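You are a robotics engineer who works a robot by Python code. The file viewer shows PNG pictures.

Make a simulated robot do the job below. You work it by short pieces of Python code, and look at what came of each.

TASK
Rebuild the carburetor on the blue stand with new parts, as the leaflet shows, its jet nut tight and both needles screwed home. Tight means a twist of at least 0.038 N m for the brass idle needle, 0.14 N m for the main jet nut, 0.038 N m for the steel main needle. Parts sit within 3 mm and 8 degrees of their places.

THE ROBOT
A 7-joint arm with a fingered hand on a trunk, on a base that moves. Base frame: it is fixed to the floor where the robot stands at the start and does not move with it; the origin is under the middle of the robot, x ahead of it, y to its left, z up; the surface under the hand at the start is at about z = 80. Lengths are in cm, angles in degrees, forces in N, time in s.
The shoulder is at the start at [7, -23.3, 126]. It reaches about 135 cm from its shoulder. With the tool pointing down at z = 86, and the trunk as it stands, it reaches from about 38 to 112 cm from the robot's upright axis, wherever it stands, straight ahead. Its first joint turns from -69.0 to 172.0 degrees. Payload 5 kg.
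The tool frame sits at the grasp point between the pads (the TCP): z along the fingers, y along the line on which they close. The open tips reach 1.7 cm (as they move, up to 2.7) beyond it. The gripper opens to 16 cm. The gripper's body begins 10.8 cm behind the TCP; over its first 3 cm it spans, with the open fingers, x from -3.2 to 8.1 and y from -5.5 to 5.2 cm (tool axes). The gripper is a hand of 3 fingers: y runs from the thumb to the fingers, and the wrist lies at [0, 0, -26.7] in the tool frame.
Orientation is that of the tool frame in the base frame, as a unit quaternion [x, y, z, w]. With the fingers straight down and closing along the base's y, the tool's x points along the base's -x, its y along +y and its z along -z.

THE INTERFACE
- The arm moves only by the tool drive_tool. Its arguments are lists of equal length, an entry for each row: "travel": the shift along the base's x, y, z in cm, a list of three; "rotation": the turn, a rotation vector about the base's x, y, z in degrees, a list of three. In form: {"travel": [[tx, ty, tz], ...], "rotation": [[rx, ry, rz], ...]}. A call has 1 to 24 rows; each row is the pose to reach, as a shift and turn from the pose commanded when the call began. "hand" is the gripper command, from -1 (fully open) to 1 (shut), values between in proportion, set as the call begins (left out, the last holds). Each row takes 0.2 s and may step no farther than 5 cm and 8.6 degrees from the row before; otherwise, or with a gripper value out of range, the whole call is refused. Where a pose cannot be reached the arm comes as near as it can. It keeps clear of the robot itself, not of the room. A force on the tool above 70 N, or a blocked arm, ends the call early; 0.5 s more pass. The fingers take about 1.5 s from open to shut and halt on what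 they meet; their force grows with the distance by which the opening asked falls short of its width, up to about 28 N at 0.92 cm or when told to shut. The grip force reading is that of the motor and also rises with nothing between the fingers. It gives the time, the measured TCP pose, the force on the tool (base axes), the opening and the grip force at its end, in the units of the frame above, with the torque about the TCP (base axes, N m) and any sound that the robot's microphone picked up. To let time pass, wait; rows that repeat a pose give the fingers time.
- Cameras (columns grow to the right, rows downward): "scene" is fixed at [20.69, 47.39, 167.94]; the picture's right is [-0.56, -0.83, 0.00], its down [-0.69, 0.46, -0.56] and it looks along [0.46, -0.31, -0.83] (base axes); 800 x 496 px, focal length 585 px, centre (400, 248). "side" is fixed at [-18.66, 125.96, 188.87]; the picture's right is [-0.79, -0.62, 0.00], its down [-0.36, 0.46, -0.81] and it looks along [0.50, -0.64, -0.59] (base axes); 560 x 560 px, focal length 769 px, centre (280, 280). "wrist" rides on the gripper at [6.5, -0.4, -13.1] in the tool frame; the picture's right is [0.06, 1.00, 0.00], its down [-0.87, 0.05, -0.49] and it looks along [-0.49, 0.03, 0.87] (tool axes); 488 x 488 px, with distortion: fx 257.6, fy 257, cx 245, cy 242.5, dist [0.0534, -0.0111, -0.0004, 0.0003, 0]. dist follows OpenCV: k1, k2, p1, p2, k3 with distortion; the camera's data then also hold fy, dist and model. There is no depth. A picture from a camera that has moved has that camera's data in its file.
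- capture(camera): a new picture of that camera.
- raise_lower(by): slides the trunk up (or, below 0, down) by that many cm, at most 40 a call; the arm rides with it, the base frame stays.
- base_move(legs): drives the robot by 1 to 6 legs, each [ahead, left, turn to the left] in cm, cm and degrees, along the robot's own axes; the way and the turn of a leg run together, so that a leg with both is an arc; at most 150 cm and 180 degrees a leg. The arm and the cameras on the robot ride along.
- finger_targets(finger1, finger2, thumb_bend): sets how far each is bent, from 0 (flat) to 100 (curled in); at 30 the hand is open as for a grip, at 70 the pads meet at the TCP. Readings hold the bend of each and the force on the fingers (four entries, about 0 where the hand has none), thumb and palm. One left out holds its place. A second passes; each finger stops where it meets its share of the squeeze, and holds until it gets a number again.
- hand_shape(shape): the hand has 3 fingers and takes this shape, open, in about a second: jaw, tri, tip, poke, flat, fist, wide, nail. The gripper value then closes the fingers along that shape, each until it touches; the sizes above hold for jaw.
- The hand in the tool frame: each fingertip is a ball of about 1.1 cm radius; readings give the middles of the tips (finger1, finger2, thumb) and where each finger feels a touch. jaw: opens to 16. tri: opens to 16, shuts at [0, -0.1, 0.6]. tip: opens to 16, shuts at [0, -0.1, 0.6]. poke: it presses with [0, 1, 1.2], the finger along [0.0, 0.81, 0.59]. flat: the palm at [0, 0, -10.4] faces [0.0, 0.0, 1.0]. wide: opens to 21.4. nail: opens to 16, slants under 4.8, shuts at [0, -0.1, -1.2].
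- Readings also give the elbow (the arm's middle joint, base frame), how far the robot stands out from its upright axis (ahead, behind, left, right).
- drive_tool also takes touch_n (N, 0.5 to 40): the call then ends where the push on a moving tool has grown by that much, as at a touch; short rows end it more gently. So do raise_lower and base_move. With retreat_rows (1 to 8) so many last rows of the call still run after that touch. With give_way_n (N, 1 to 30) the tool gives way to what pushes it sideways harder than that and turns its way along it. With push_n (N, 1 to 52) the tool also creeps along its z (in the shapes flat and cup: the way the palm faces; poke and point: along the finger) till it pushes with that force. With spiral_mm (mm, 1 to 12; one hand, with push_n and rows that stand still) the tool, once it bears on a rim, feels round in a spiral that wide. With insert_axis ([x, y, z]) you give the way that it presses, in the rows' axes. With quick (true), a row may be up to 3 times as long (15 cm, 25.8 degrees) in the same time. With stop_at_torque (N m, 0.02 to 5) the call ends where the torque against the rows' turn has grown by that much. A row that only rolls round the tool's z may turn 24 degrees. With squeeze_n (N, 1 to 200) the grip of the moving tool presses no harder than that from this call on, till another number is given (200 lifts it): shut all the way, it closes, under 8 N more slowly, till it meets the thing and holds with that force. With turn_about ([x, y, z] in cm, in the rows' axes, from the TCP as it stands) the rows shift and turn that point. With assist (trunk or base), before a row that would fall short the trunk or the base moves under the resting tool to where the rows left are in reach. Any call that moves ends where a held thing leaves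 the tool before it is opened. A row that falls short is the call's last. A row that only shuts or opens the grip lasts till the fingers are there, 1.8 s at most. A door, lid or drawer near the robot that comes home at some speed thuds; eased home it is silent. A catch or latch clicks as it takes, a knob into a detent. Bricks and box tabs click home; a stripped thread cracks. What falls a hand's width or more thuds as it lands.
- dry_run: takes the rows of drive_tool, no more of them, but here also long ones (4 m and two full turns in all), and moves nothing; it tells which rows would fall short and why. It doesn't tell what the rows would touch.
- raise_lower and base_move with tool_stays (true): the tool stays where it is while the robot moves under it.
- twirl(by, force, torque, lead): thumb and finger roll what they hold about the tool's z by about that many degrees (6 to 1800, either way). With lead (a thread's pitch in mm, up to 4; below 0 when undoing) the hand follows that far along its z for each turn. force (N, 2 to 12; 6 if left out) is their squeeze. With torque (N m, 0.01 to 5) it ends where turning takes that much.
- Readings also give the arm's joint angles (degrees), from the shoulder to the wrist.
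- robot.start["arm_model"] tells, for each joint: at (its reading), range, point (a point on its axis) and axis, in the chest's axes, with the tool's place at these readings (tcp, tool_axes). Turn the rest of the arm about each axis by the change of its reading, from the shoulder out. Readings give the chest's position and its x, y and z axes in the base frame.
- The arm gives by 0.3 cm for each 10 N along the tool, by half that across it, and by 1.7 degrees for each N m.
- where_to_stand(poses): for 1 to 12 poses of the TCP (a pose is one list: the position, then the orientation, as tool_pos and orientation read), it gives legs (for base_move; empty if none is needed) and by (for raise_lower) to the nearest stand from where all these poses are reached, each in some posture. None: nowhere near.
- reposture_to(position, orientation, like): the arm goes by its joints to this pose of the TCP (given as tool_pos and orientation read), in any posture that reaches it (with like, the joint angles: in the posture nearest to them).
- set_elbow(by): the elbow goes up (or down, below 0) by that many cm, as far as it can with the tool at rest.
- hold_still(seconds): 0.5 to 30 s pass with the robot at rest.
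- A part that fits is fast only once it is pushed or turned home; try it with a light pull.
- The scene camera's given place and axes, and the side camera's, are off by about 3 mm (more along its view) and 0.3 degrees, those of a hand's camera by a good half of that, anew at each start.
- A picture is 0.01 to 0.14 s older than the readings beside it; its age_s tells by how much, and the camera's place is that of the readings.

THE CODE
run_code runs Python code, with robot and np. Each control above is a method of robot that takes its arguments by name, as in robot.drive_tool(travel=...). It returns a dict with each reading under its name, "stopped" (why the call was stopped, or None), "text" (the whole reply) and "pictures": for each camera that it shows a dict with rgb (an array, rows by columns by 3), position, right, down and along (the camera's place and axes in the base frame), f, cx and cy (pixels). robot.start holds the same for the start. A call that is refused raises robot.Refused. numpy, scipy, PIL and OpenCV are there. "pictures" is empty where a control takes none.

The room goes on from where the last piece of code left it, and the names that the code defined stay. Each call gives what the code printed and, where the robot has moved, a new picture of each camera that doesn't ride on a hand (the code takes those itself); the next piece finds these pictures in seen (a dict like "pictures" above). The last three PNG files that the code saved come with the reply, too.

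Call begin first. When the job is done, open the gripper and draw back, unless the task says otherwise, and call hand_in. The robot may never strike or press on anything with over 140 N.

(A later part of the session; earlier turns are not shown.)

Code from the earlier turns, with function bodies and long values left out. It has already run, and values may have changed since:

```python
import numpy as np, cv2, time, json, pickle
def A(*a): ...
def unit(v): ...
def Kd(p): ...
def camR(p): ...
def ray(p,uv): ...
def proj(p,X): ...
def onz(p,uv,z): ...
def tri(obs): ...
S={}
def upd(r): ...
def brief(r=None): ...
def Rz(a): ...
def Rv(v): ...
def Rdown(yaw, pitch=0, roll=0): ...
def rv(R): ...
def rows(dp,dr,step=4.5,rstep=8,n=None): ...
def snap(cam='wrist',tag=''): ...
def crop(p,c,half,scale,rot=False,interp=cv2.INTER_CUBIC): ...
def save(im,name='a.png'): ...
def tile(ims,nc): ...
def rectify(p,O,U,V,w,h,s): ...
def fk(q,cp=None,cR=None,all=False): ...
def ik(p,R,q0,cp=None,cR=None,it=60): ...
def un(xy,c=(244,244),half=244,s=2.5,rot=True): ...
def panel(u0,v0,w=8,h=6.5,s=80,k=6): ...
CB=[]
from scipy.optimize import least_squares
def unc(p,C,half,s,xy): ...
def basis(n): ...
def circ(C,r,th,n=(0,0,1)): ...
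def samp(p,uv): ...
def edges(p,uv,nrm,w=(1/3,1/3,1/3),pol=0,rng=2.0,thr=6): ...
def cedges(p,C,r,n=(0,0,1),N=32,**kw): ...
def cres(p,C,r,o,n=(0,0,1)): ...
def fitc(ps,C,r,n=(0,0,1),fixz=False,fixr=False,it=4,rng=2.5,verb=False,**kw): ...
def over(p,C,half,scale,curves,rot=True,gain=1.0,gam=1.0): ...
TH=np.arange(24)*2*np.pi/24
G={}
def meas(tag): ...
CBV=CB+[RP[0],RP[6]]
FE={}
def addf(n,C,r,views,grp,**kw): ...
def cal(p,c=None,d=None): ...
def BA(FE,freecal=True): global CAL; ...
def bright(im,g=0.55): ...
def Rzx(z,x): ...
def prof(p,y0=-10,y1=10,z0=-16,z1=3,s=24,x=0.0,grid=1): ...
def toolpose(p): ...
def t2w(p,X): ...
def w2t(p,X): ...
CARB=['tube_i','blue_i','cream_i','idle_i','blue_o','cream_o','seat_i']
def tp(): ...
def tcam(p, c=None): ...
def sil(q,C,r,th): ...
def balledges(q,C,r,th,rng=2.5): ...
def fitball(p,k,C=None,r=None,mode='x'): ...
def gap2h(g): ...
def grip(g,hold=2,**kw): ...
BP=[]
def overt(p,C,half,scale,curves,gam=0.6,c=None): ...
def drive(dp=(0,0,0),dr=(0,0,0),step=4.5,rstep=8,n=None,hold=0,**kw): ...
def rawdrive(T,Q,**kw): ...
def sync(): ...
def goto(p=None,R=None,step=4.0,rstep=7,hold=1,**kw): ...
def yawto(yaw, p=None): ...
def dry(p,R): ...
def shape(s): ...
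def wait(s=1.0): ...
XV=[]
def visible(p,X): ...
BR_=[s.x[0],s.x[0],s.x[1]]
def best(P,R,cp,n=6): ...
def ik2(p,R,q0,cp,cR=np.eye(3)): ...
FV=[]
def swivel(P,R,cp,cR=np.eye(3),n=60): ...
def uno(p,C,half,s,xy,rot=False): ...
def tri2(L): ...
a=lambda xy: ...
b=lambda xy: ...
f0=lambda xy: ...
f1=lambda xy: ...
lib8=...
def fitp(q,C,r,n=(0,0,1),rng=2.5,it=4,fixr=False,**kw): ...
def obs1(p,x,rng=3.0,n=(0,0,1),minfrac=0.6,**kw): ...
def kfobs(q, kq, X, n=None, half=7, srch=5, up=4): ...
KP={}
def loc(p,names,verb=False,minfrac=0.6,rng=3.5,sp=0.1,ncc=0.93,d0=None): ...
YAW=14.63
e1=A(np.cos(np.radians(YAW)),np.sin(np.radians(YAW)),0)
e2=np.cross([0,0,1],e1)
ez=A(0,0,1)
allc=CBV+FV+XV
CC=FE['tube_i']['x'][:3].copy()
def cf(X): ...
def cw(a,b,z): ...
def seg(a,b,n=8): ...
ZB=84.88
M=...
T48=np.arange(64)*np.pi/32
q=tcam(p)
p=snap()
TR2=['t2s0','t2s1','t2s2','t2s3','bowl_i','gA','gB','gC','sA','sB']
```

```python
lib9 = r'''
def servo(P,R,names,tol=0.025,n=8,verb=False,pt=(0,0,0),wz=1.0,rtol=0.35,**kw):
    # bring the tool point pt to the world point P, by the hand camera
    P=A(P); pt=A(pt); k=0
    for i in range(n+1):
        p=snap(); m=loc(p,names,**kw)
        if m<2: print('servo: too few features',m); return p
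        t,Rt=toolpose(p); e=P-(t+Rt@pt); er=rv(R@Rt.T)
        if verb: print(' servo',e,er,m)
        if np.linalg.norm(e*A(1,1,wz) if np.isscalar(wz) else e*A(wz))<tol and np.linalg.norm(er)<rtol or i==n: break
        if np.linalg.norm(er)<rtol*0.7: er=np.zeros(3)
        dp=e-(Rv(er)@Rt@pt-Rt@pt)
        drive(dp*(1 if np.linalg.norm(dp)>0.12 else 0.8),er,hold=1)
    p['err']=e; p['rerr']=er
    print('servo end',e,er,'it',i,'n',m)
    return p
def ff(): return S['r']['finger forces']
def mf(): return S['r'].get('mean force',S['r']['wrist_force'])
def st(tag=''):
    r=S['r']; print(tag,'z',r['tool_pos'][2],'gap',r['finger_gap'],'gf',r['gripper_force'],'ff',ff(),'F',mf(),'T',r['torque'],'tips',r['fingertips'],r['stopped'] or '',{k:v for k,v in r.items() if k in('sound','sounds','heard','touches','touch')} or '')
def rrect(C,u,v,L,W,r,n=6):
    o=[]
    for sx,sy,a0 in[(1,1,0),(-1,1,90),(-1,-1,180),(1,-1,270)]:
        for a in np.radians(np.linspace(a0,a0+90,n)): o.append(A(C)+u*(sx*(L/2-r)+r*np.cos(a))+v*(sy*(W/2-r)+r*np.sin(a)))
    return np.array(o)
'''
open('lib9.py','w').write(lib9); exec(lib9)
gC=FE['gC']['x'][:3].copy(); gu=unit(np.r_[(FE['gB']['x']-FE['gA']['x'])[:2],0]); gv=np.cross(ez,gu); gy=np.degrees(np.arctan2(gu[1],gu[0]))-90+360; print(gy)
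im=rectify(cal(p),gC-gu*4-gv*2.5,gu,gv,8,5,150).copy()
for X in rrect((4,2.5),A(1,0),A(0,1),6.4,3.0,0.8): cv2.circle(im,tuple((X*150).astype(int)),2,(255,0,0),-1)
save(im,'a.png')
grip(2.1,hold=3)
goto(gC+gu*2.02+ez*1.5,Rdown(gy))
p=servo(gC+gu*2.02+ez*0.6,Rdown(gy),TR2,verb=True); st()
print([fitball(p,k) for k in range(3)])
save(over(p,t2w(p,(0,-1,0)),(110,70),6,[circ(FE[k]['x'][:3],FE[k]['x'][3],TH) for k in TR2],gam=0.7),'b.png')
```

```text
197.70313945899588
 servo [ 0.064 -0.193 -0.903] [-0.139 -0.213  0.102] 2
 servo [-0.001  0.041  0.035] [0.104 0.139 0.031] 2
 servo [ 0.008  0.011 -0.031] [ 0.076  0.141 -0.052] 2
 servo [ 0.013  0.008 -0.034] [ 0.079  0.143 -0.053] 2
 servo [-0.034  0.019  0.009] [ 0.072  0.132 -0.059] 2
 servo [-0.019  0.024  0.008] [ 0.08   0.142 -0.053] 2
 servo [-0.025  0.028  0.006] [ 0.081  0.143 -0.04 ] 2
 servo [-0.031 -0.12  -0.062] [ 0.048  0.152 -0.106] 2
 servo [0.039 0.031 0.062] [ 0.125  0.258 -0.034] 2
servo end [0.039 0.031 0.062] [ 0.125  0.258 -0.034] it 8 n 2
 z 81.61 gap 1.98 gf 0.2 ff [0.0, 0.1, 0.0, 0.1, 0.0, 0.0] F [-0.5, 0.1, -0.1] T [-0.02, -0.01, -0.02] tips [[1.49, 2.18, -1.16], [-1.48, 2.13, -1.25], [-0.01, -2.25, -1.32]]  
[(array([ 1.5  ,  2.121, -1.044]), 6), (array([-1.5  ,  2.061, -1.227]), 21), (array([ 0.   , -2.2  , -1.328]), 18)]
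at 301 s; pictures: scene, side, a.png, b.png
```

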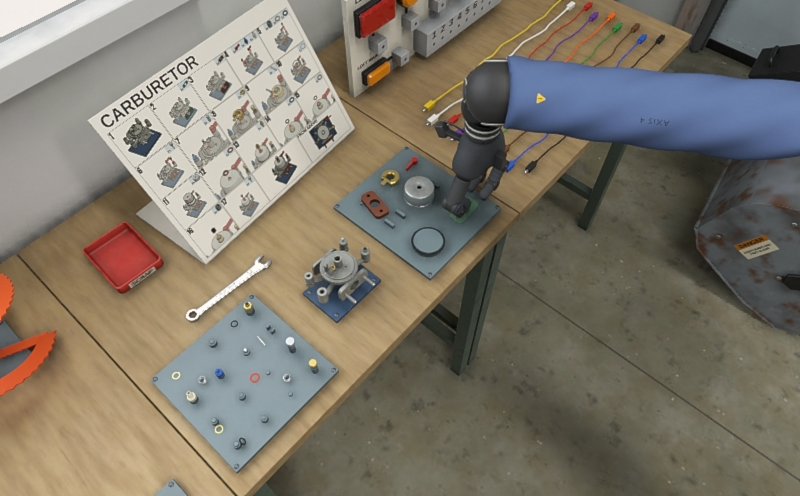

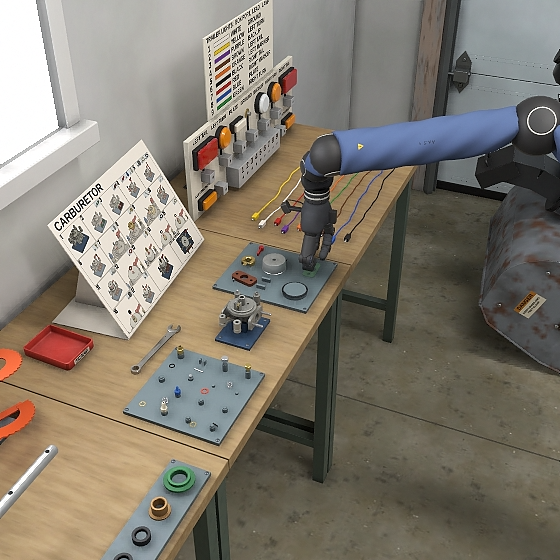

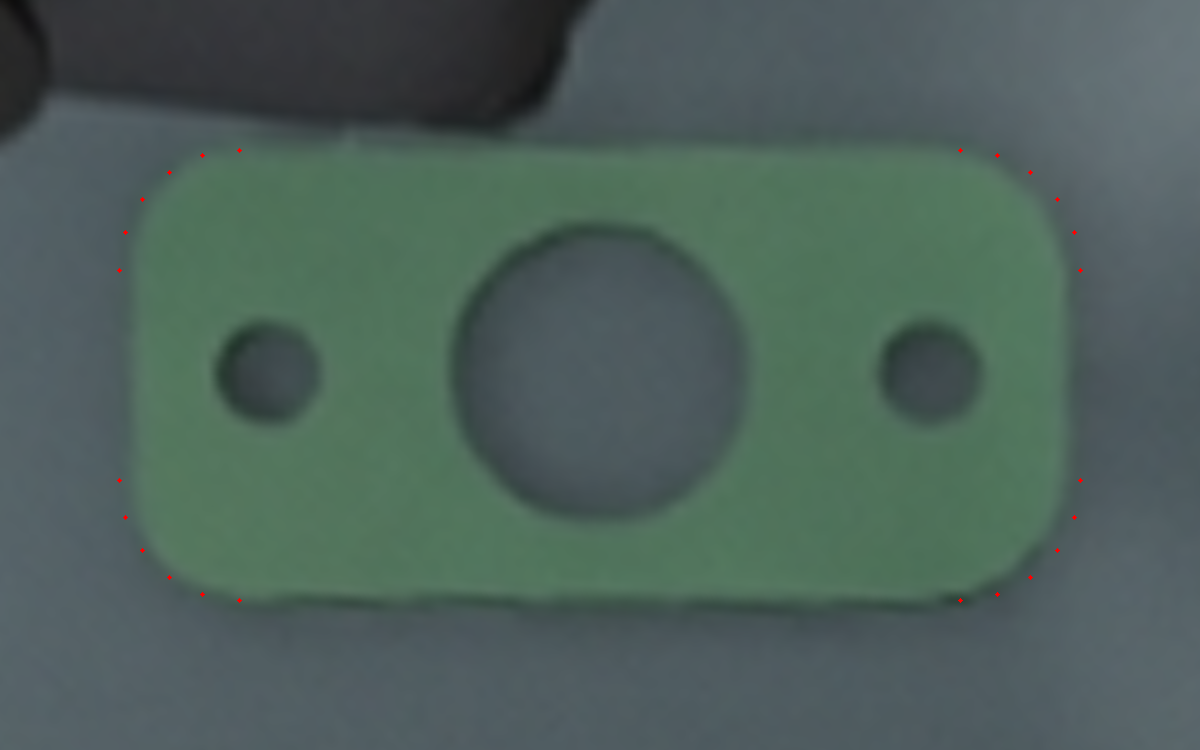

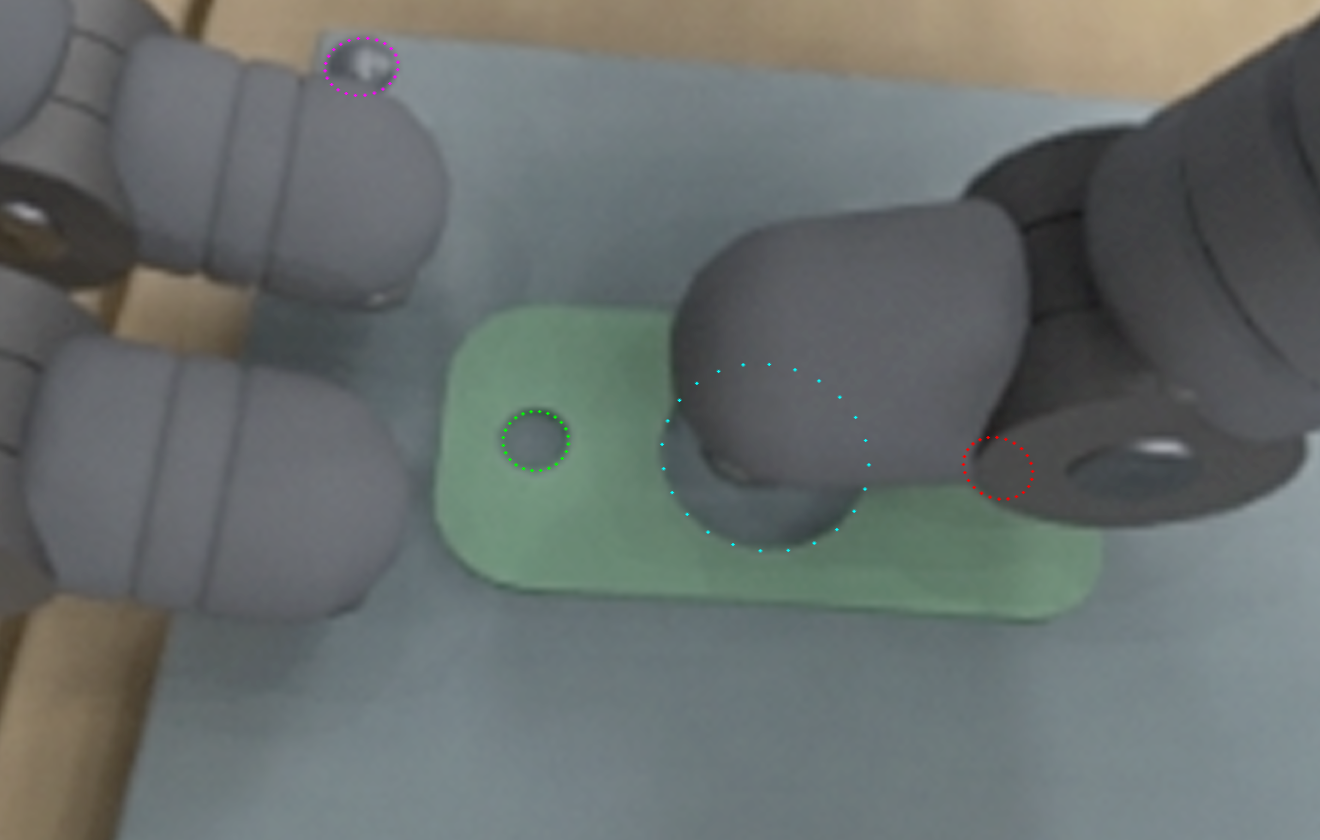

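```python
for i in range(12):
    drive((0,0,-0.1),hold=2); p=snap(); loc(p,['t2s3','gB','bowl_i','t2s2']); print(toolpose(p)[0],ff(),mf())
    if max(ff())>0.7: break
print(S['r']['text'])
save(over(p,t2w(p,(0,-1,0)),(110,70),6,[circ(FE[k]['x'][:3],FE[k]['x'][3],TH) for k in TR2],gam=0.7),'b.png')
```

```text
[70.625 -1.911 81.545] [0.1, 0.1, 0.1, 0.0, 0.0, 0.1] [-0.06, 0.0, -0.62]
[70.631 -1.93  81.38 ] [0.0, 0.0, 0.0, 0.0, 0.1, 0.0] [0.35, 0.04, -0.29]
[70.56  -1.973 81.25 ] [0.0, 0.0, 0.0, 0.0, 0.1, 0.0] [-0.23, 0.2, 0.12]
[70.586 -1.99  81.193] [0.0, 0.1, 0.1, 0.0, 0.0, 0.0] [0.0, -0.04, -0.28]
[70.564 -1.962 81.059] [0.1, 0.0, 0.0, 0.1, 0.1, 0.0] [-0.01, 0.29, -0.21]
[70.573 -1.922 80.999] [0.0, 0.1, 0.0, 0.1, 0.0, 0.1] [0.04, 0.36, 0.02]
[70.617 -1.934 80.956] [0.1, 0.1, 0.0, 0.1, 0.1, 0.0] [0.06, -0.4, -0.09]
[70.541 -1.904 80.773] [0.0, 0.1, 0.0, 0.0, 0.0, 0.0] [-0.07, 0.1, -0.17]
[70.577 -1.928 80.684] [0.0, 0.2, 0.0, 0.0, 0.1, 0.0] [-0.35, 0.37, 0.21]
[70.551 -1.902 80.671] [0.3, 1.1, 0.1, 0.0, 1.8, 0.0] [0.38, -0.2, 2.94]
time: 308.4
tool_pos: [70.77, -2.02, 80.62]
orientation: [0.988, 0.154, 0.002, 0.001]
wrist_force: [-0.3, 0.2, 1.8]
mean force: [0.38, -0.2, 2.94]
torque: [0.04, 0.04, 0.01]
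finger_gap: 2.08
gripper_force: 0.0
shape: nail
bend: [70.0, 70.0, 56.0]
finger forces: [0.3, 1.1, 0.1, 0.0, 1.8, 0.0]
fingertips: [[1.49, 2.18, -1.16], [-1.48, 2.13, -1.25], [-0.01, -2.25, -1.32]]
touch: [-, [-1.67, 1.9, -0.16], [0.01, -2.22, -0.16]]
joint angles: [118.1, -1.7, -138.4, 55.0, -64.0, 49.7, -141.6]
elbow: [28.93, -20.04, 122.75]
joints allow a turn about the tool's z of: [320.0, -40.0]
trunk travel left (down, up): [-38.0, 56.0]
robot x, y, heading: [-28.83, -0.67, -0.1]
stands out: [108.2, 28.0, 28.0, 31.4]
chest position: [-28.38, -0.83, 98.88]
chest axes: [[1.0, -0.0038, -0.0054], [0.0038, 1.0, 0.0016], [0.0054, -0.0016, 1.0]]
at 308 s; pictures: scene, side, b.png
```

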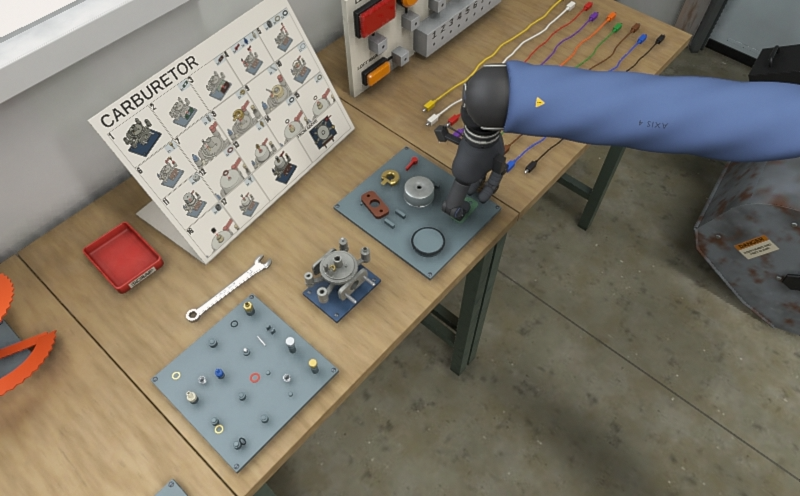

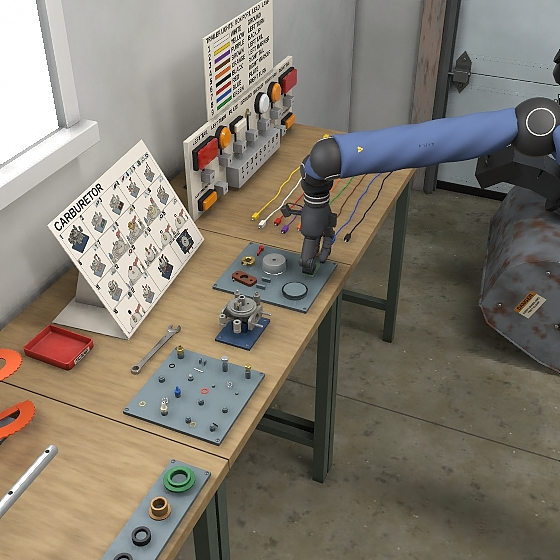

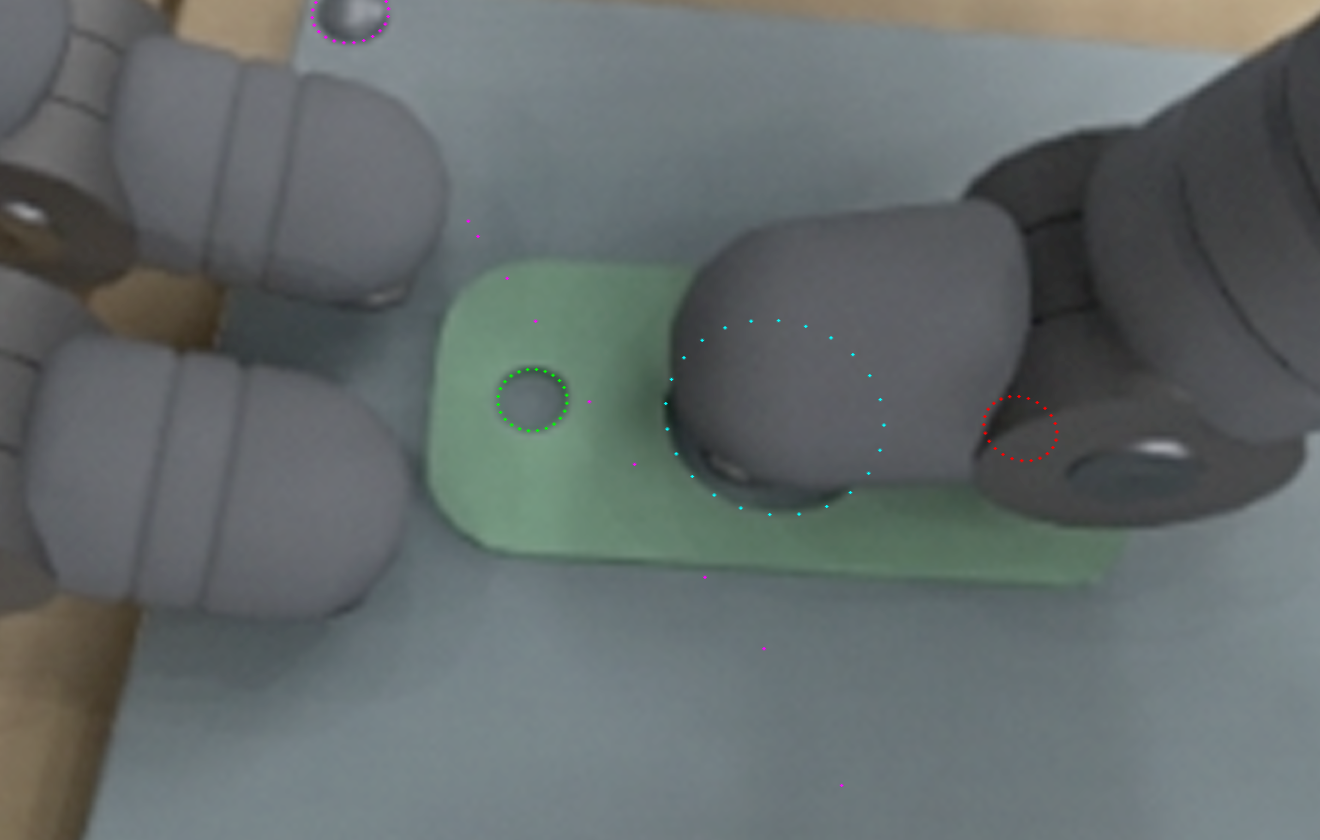

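```python
r=drive(hand=1,squeeze_n=5,push_n=3,hold=3); print(r['text'][:900])
p=snap(); loc(p,['t2s3','bowl_i','t2s2'],verb=True); print(toolpose(p)[0]); pg0=p
save(over(p,t2w(p,(0,-1,0)),(110,70),6,[circ(FE[k]['x'][:3],FE[k]['x'][3],TH) for k in ['gA','gB','gC']],gam=0.7),'b.png')
```

```text
time: 309.5
tool_pos: [70.79, -2.01, 80.63]
orientation: [0.988, 0.154, 0.002, 0.0]
wrist_force: [-0.3, -0.4, 2.2]
mean force: [-0.19, 0.02, 3.12]
torque: [0.03, 0.04, 0.01]
finger_gap: 1.71
gripper_force: 5.1
shape: nail
bend: [71.0, 71.0, 57.0]
finger forces: [1.9, 2.7, 0.0, 0.0, 6.0, 0.0]
fingertips: [[1.49, 1.91, -1.26], [-1.57, 1.88, -1.29], [-0.06, -1.95, -1.29]]
touch: [[1.16, 1.18, -0.2], [-1.34, 1.25, -0.19], [-0.05, -1.44, -0.22]]
joint angles: [118.1, -1.7, -138.4, 55.0, -64.0, 49.8, -141.6]
elbow: [29.08, -19.86, 123.09]
joints allow a turn about the tool's z of: [320.0, -40.0]
trunk travel left (down, up): [-38.0, 56.0]
robot x, y, heading: [-28.83, -0.67, -0.1]
stands out: [108.2, 28.0, 28.0, 31.4]
chest position: [-28.37, -0.83, 98.87]
chest axes: [[1.0, -0.0038, -0.0054], [0.0038, 1.0, 0.0015], [0.0054, -0.0016, 1.0]]
loc [ 0.023 -0.023 -0.004 -0.002 -0.002  0.002] sd [0.052 0.036 0.066] t2s3:0.00
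[70.553 -1.947 80.631]
at 310 s; pictures: scene, side, b.png
```

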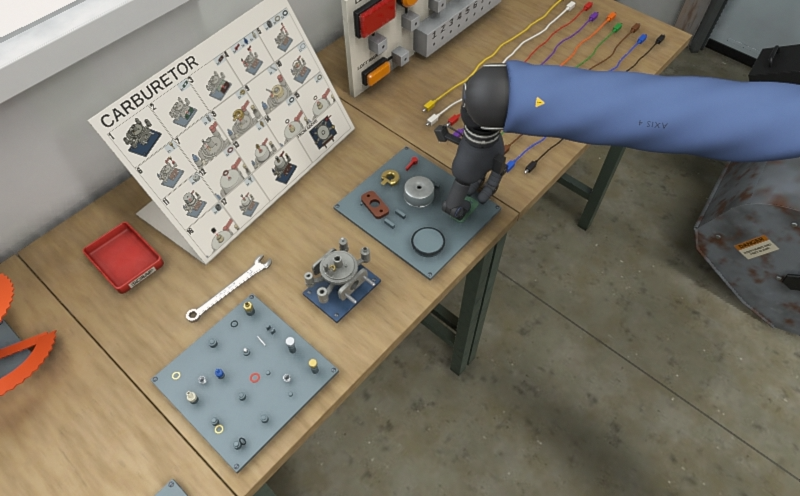

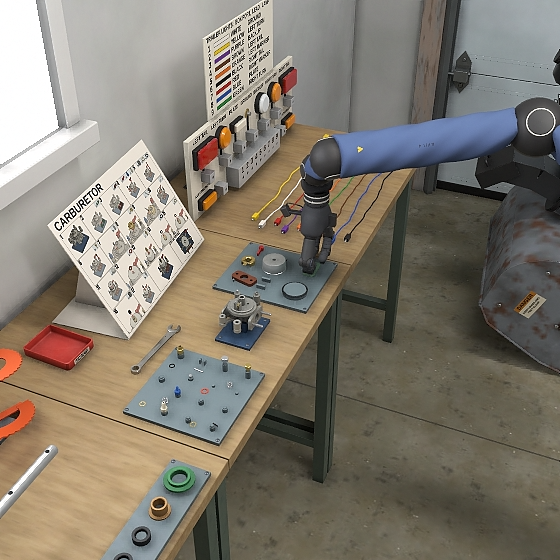

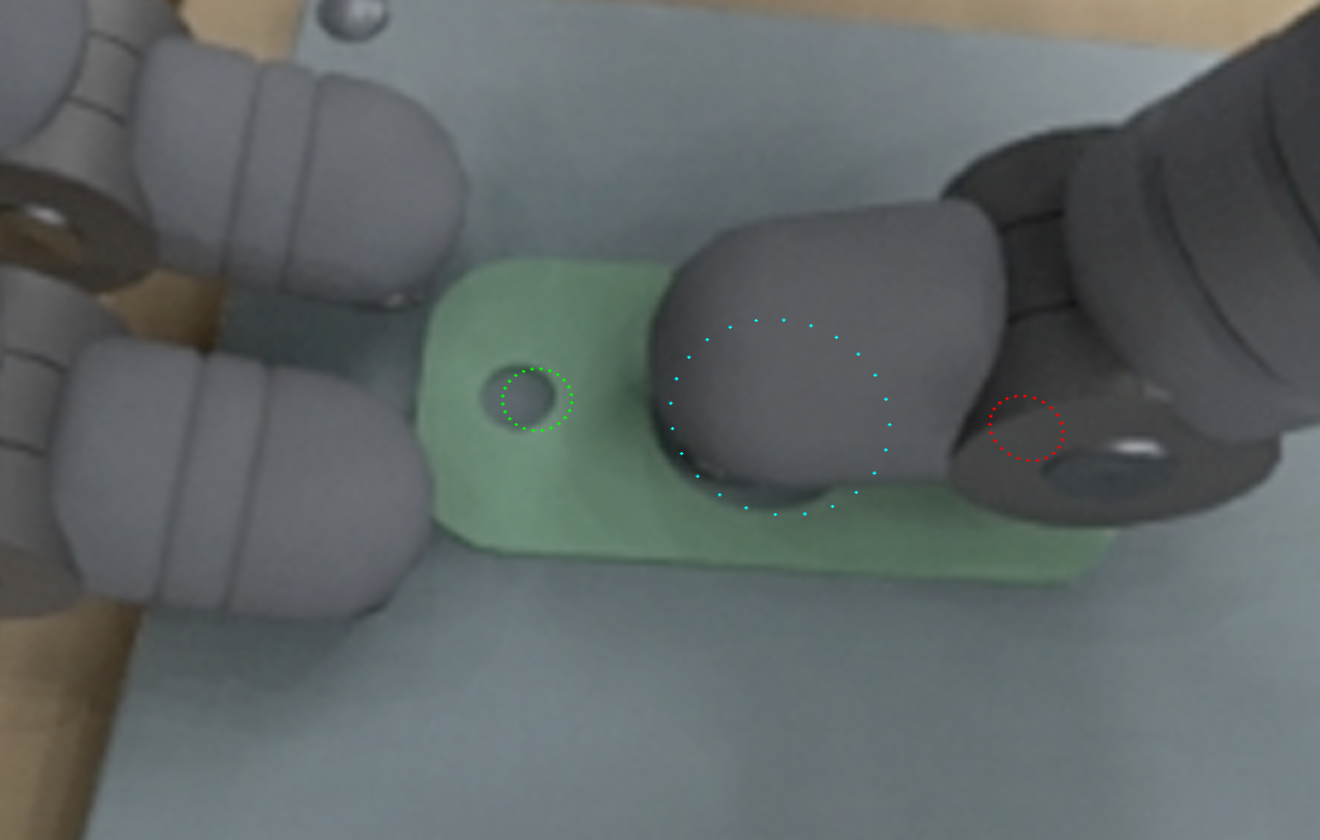

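```python
drive((0,0,1.6),n=3,hold=2); st(); print(S['r'].get('touch'))
p=snap(); loc(p,['t2s3','bowl_i','t2s2'],verb=True); pg1=p
drive((0,0,3.2),n=4,hold=2); st(); print(S['r'].get('touch')); pg2=snap()
save(tile([overt(x,(0,-1,0),(100,55),6.5,[],gam=0.7) for x in(pg0,pg2)],1),'b.png')
```

```text
z 82.2 gap 1.7 gf 4.6 ff [1.3, 2.3, 0.0, 0.1, 4.4, 0.0] F [-0.6, -0.34, 0.21] T [0.01, 0.01, -0.04] tips [[1.49, 1.91, -1.26], [-1.57, 1.88, -1.29], [-0.06, -1.95, -1.29]]  {'touch': [[1.26, 1.2, -0.23], [-1.14, 1.21, -0.24], [-0.12, -1.19, -0.2]]}
[[1.26, 1.2, -0.23], [-1.14, 1.21, -0.24], [-0.12, -1.19, -0.2]]
no features
 z 85.38 gap 1.7 gf 4.9 ff [1.2, 2.2, 0.0, 0.0, 4.5, 0.0] F [0.04, -0.16, 0.18] T [-0.03, 0.0, 0.02] tips [[1.49, 1.91, -1.26], [-1.57, 1.88, -1.29], [-0.06, -1.95, -1.29]]  {'touch': [[1.24, 1.24, -0.22], [-1.14, 1.21, -0.21], [-0.09, -1.26, -0.28]]}
[[1.24, 1.24, -0.22], [-1.14, 1.21, -0.21], [-0.09, -1.26, -0.28]]
at 312 s; pictures: scene, side, b.png
```

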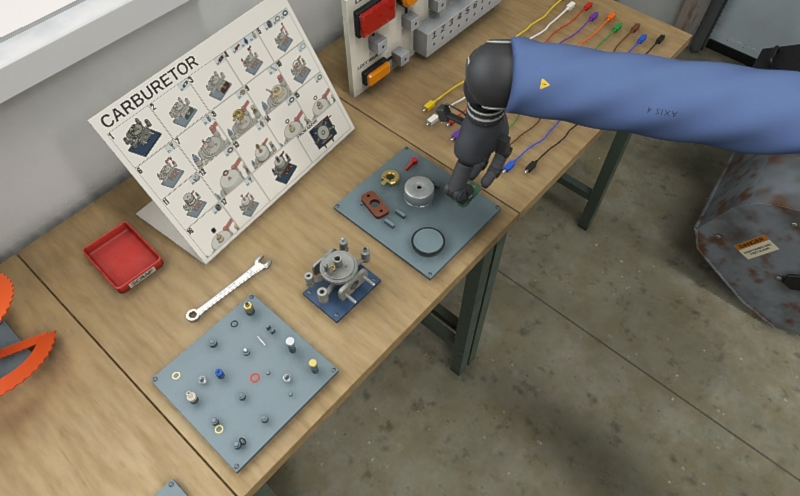

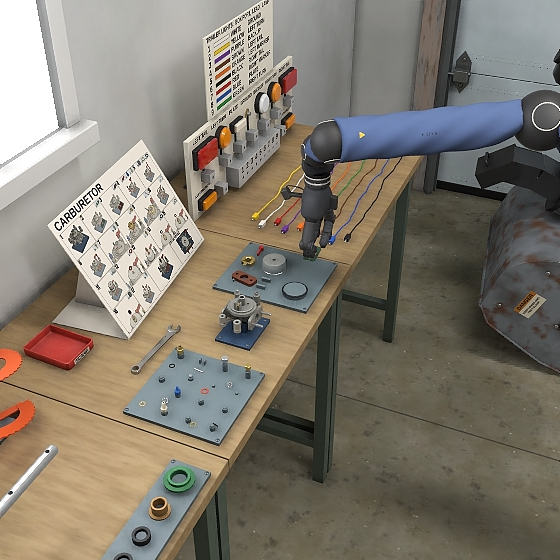

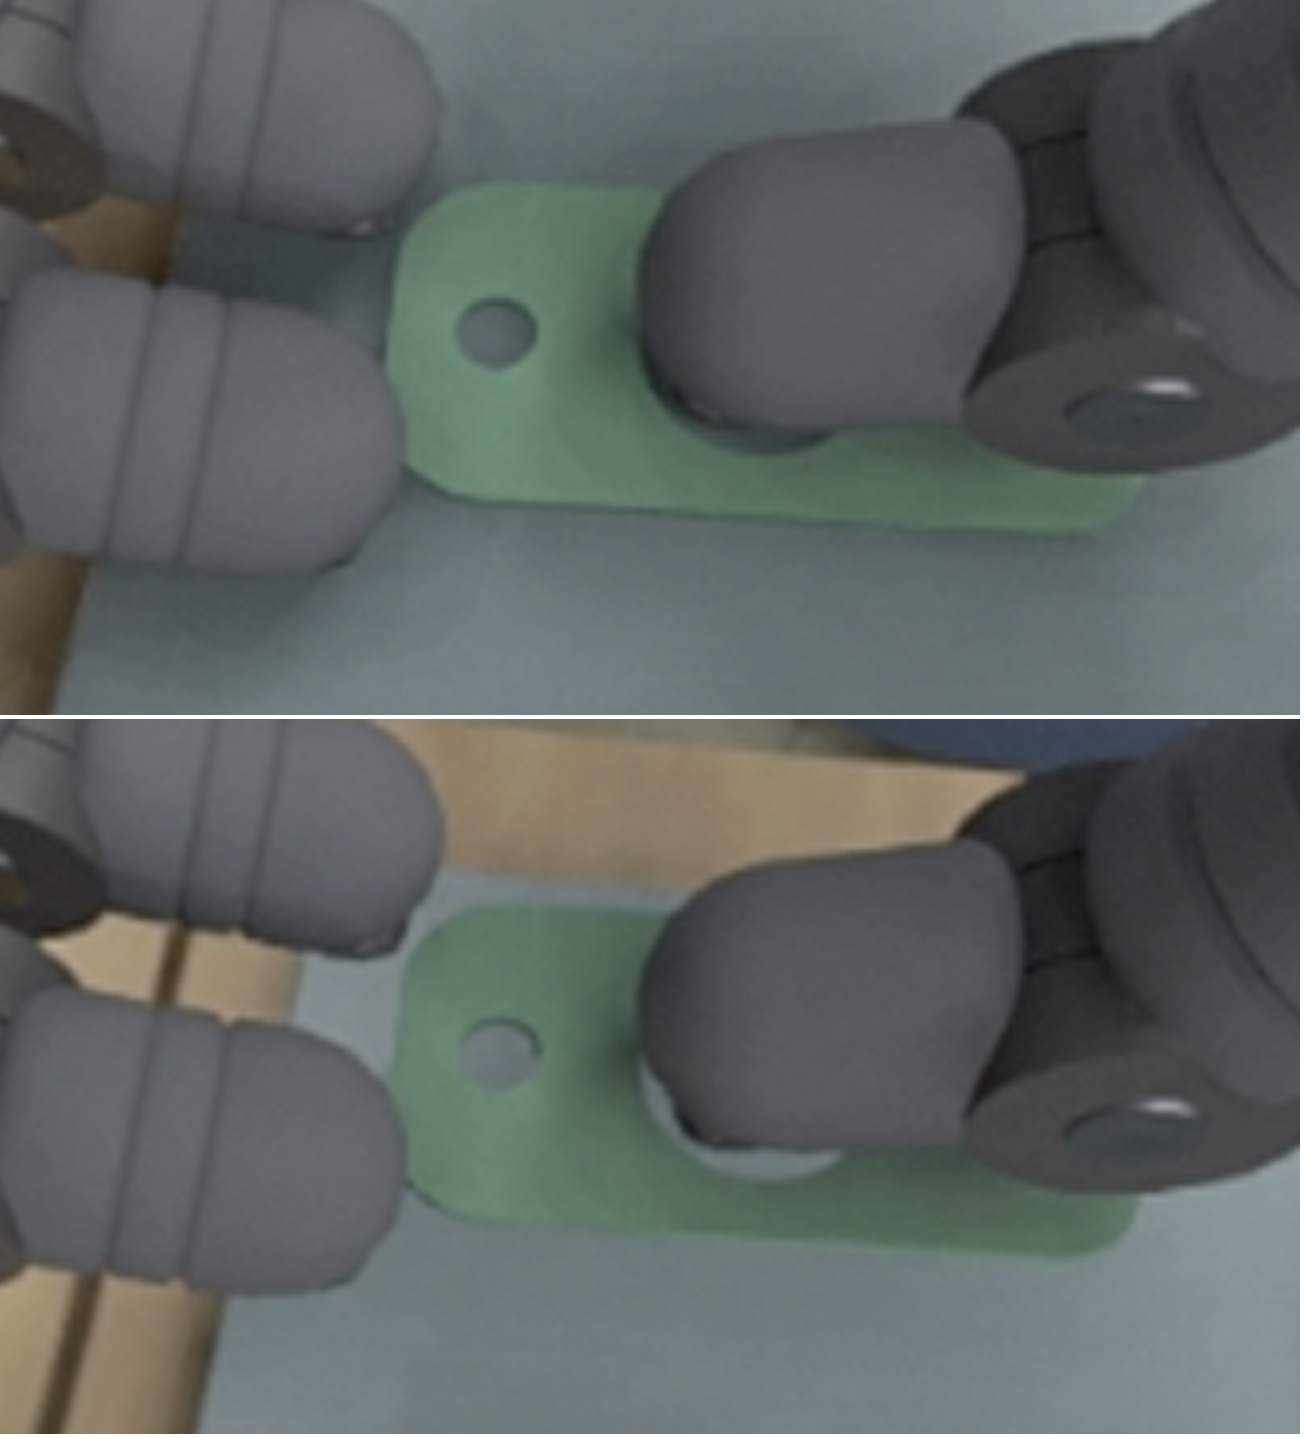

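```python
lib10 = r'''
def plate_model(L=6.2,W=3.0,r=0.9,hr=0.335,cr=0.985,hs=2.2):
    # points (x across, y along) with outward normals (out of the material)
    P=[];Nn=[]
    for sx,sy,a0 in[(1,1,0),(-1,1,90),(-1,-1,180),(1,-1,270)]:
        for a in np.radians(np.linspace(a0,a0+90,7)): n=A(np.cos(a),np.sin(a),0); P.append(A(sx*(W/2-r),sy*(L/2-r),0)+r*n); Nn.append(n)
    for s in(1,-1):
        for y in np.linspace(-L/2+r,L/2-r,20)[1:-1]: P.append(A(s*W/2,y,0)); Nn.append(A(s,0,0))
        for x in np.linspace(-W/2+r,W/2-r,6)[1:-1]: P.append(A(x,s*L/2,0)); Nn.append(A(0,s,0))
    for c,rr,m in[((0,hs,0),hr,16),((0,-hs,0),hr,16),((0,0,0),cr,28)]:
        for a in np.arange(m)*2*np.pi/m: n=A(np.cos(a),np.sin(a),0); P.append(A(c)+rr*n); Nn.append(-n)
    return np.array(P),np.array(Nn)
def handmask(p,X,margin=0.12):
    # True where the tool point X is hidden by the fingers (rough capsules)
    q=tcam(p); o=q['position']; X=np.atleast_2d(X); d=X-o; L=np.linalg.norm(d,axis=1); d=d/L[:,None]; hid=np.zeros(len(X),bool)
    for k,t in enumerate(p['tips']):
        t=A(t); t[0]=[1.5,-1.5,0][k]; s=1 if k<2 else -1
        nail=t[2]<-0.6
        J=t+(A(0,s*2.55,-0.9) if nail else (A(0,1.9,-2.0) if k<2 else A(0,-1.3,-2.4)))
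        J2=J+A(0,s*2.0,-3.8)
        for a,b,r in[(t,J,BR_[k]),(J,J2,BR_[k]+0.2)]:
            for u in np.linspace(0,1,8):
                c=a+(b-a)*u-o; al=d@c; hid|=(np.linalg.norm(c-d*al[:,None],axis=1)<r+margin)&(al<L+0.3)
    return hid
def fitplate(q,P,Nn,t0,R0_,w,pol,vis=None,sp=(0.2,0.2,0.1),sr=(3,3,3),thr=4,it=4,grow=True):
    x=np.zeros(7)
    def place(x): R=Rv(x[3:6])@R0_; return (P+Nn*x[6])@R.T+t0+x[:3],Nn@R.T
    for k in range(it):
        X,Nw=place(x); uv=proj(q,X); zz=(Rv(x[3:6])@R0_)[:,2]; tg=proj(q,X+0.01*np.cross(zz,Nw))-uv
        nr=np.c_[tg[:,1],-tg[:,0]]; nr/=np.linalg.norm(nr,axis=1)[:,None]; nr*=np.sign(((proj(q,X+0.01*Nw)-uv)*nr).sum(1))[:,None]
        e,ok,b=edges(q,uv,nr,w=w,pol=pol,rng=3 if k<it-2 else 1.25,thr=thr)
        if vis is not None: ok&=vis(X)
        def f(y):
            d=((proj(q,place(y)[0][ok])-e[ok])*nr[ok]).sum(1)/0.25
            return np.r_[np.sign(d)*np.sqrt(np.log1p(d*d)),y[:3]/A(sp),y[3:6]/A(sr),y[6]/0.02]
        s=least_squares(f,x); x=s.x
    sd=np.sqrt(np.diag(np.linalg.inv(s.jac.T@s.jac)))
    return t0+x[:3],Rv(x[3:6])@R0_,dict(n=ok.sum(),sd=sd,x=x,X=place(x)[0][ok],med=np.median(abs(s.fun[:-7]))*0.25)
'''
open('lib10.py','w').write(lib10); exec(lib10)
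GP,GN=plate_model()
def gasket_in_hand(p,t0=A(0,-1.86,-0.33),R=np.eye(3),**kw):
    t,R,i=fitplate(tcam(p),GP,GN,t0,R,(-.5,1,-.5),-1,vis=lambda X:~handmask(p,X),**kw); print('gasket',t,rv(R),'n',i['n'],'sd',i['sd'],'grow',i['x'][6].round(3),i['med'].round(2)); return t,R,i
for p in (pg0,pg1,pg2): t,R,i=gasket_in_hand(p)
wait(3); p=snap(); t,R,i=gasket_in_hand(p); st()
save(overt(p,(0,-1,0),(100,55),6.5,[i['X']],gam=0.7),'b.png')
```

```text
gasket [ 0.059 -1.894 -0.399] [0.813 0.508 0.509] n 57 sd [0.013 0.008 0.028 1.019 0.501 0.425 0.004] grow 0.011 0.16
gasket [ 0.041 -1.917 -0.266] [-0.887 -0.204  0.437] n 61 sd [0.013 0.006 0.026 0.858 0.486 0.355 0.003] grow 0.021 0.14
gasket [ 0.055 -1.927 -0.259] [-1.713 -0.513  0.407] n 59 sd [0.013 0.006 0.026 0.855 0.469 0.357 0.004] grow 0.009 0.11
gasket [ 0.066 -1.86  -0.394] [ 3.551 -1.855  1.097] n 61 sd [0.017 0.007 0.041 0.998 0.558 0.371 0.004] grow 0.009 0.18
 z 85.38 gap 1.62 gf 4.9 ff [1.9, 3.1, 0.0, 0.0, 6.8, 0.0] F [0.03, -0.02, 0.02] T [0.01, 0.02, 0.0] tips [[1.51, 1.99, -1.04], [-1.57, 1.88, -1.29], [0.05, -2.02, -1.4]]  {'touch': [[1.22, 1.21, -0.21], [-1.17, 1.22, -0.15], [-0.01, -1.27, -0.26]]}
at 315 s; pictures: scene, side, b.png
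```

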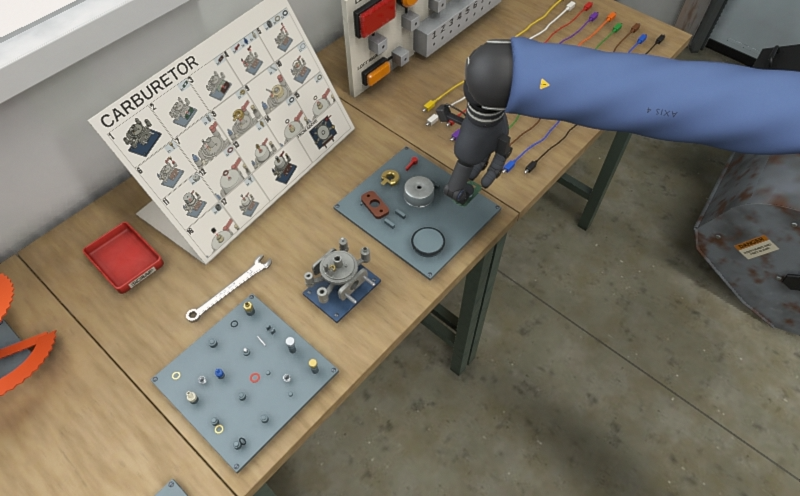

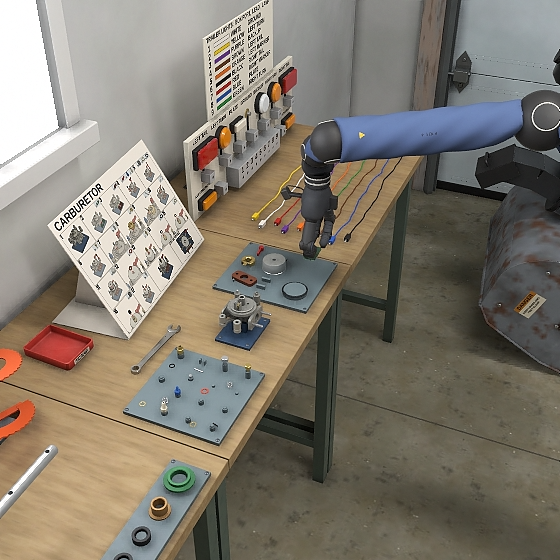

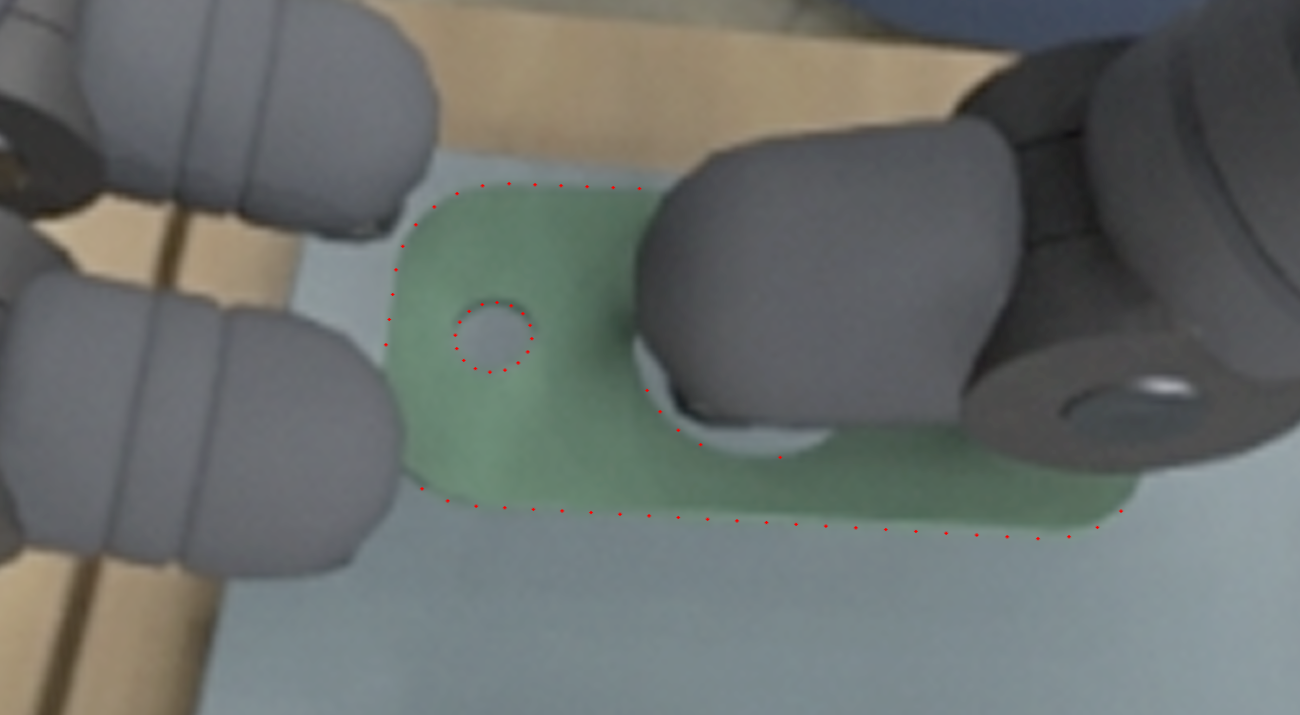

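```python
kf=FV[-1]
for n,X,nn,h in [('kFL',cw(-3.31,4.59,80.9),ez,8),('kFR',FE['cFR']['x'][:3],ez,8),('kPL',cw(-4.2,5.4,80.85),None,7),('kPR',cw(-4.2,-5.4,80.85),None,7),('kcream',FE['cream_i']['x'][:3],None,9),('kidle',cw(-1.02,-5.2,87.1),None,8),('kseat',cw(-0.2,1.29,88.1),None,7),('kblue',cw(2.6,4.38,86.7),None,7),('klever',cw(3.19,-4.2,86.7),None,6),('kpeg',cw(-1.2,-0.55,87.6),None,6),('kcreamB',cw(-1.19,4.99,84.3),None,8),('kidleB',cw(-1.02,-5.2,84.4),None,8),('ktube',cw(0,0,89.5),None,8),('kt1',FE['t1s1']['x'][:3],ez,6),('kt2',FE['t2s0']['x'][:3],ez,6)]:
    KP[n]=dict(kf=kf,X=A(X),n=nn,half=h)
FRONT=['kFL','kFR','kcream','kidle','kseat','kblue','klever','kcreamB','kidleB','ktube','kt1','kt2','bore']
drive((0,0,6),step=2,hold=0)
goto(cw(-9,-1.9,92),Rdown(194.63),step=2.5); st()
goto(cw(-9,-1.9,90),Rdown(194.63,-45),rstep=5)
goto(cw(-9,-1.9,86.5),Rdown(194.63,-90),rstep=5); st(); print(S['r']['joint angles'])
p=snap(); loc(p,FRONT,verb=True); t,R,i=gasket_in_hand(p)
save(overt(p,(0,-1,0),(150,110),4.5,[i['X']],gam=0.7)[::-1,::-1],'b.png')
```

```text
z 92.04 gap 1.6 gf 5.0 ff [2.3, 2.0, 0.0, 0.0, 6.0, 0.1] F [-0.5, 0.0, -0.2] T [0.01, -0.05, -0.01] tips [[1.57, 1.91, -1.2], [-1.57, 1.88, -1.29], [0.0, -1.97, -1.28]]  {'touch': [[1.22, 1.22, -0.17], [-1.28, 1.12, -0.16], [0.02, -1.22, -0.25]]}
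 z 86.45 gap 1.6 gf 5.2 ff [2.0, 1.9, 0.0, 0.0, 5.3, 0.0] F [-0.4, -0.1, 0.0] T [-0.04, 0.02, -0.01] tips [[1.46, 1.81, -1.23], [-1.48, 1.83, -1.19], [0.0, -1.97, -1.28]]  {'touch': [[1.49, 1.22, -0.19], [-1.59, 1.23, -0.21], [-0.03, -1.12, -0.33]]}
[117.4, -5.9, -126.1, 104.2, -57.5, -71.9, -79.5]
loc [ 0.072  0.013 -0.027  0.073 -0.031 -0.001] sd [0.054 0.021 0.022] ktube:0.06 kt1:0.13
gasket [ 0.054 -1.891 -0.238] [ 1.626 -1.331  0.892] n 63 sd [0.02  0.007 0.046 0.804 0.553 0.321 0.004] grow 0.023 0.15
at 325 s; pictures: scene, side, b.png
```

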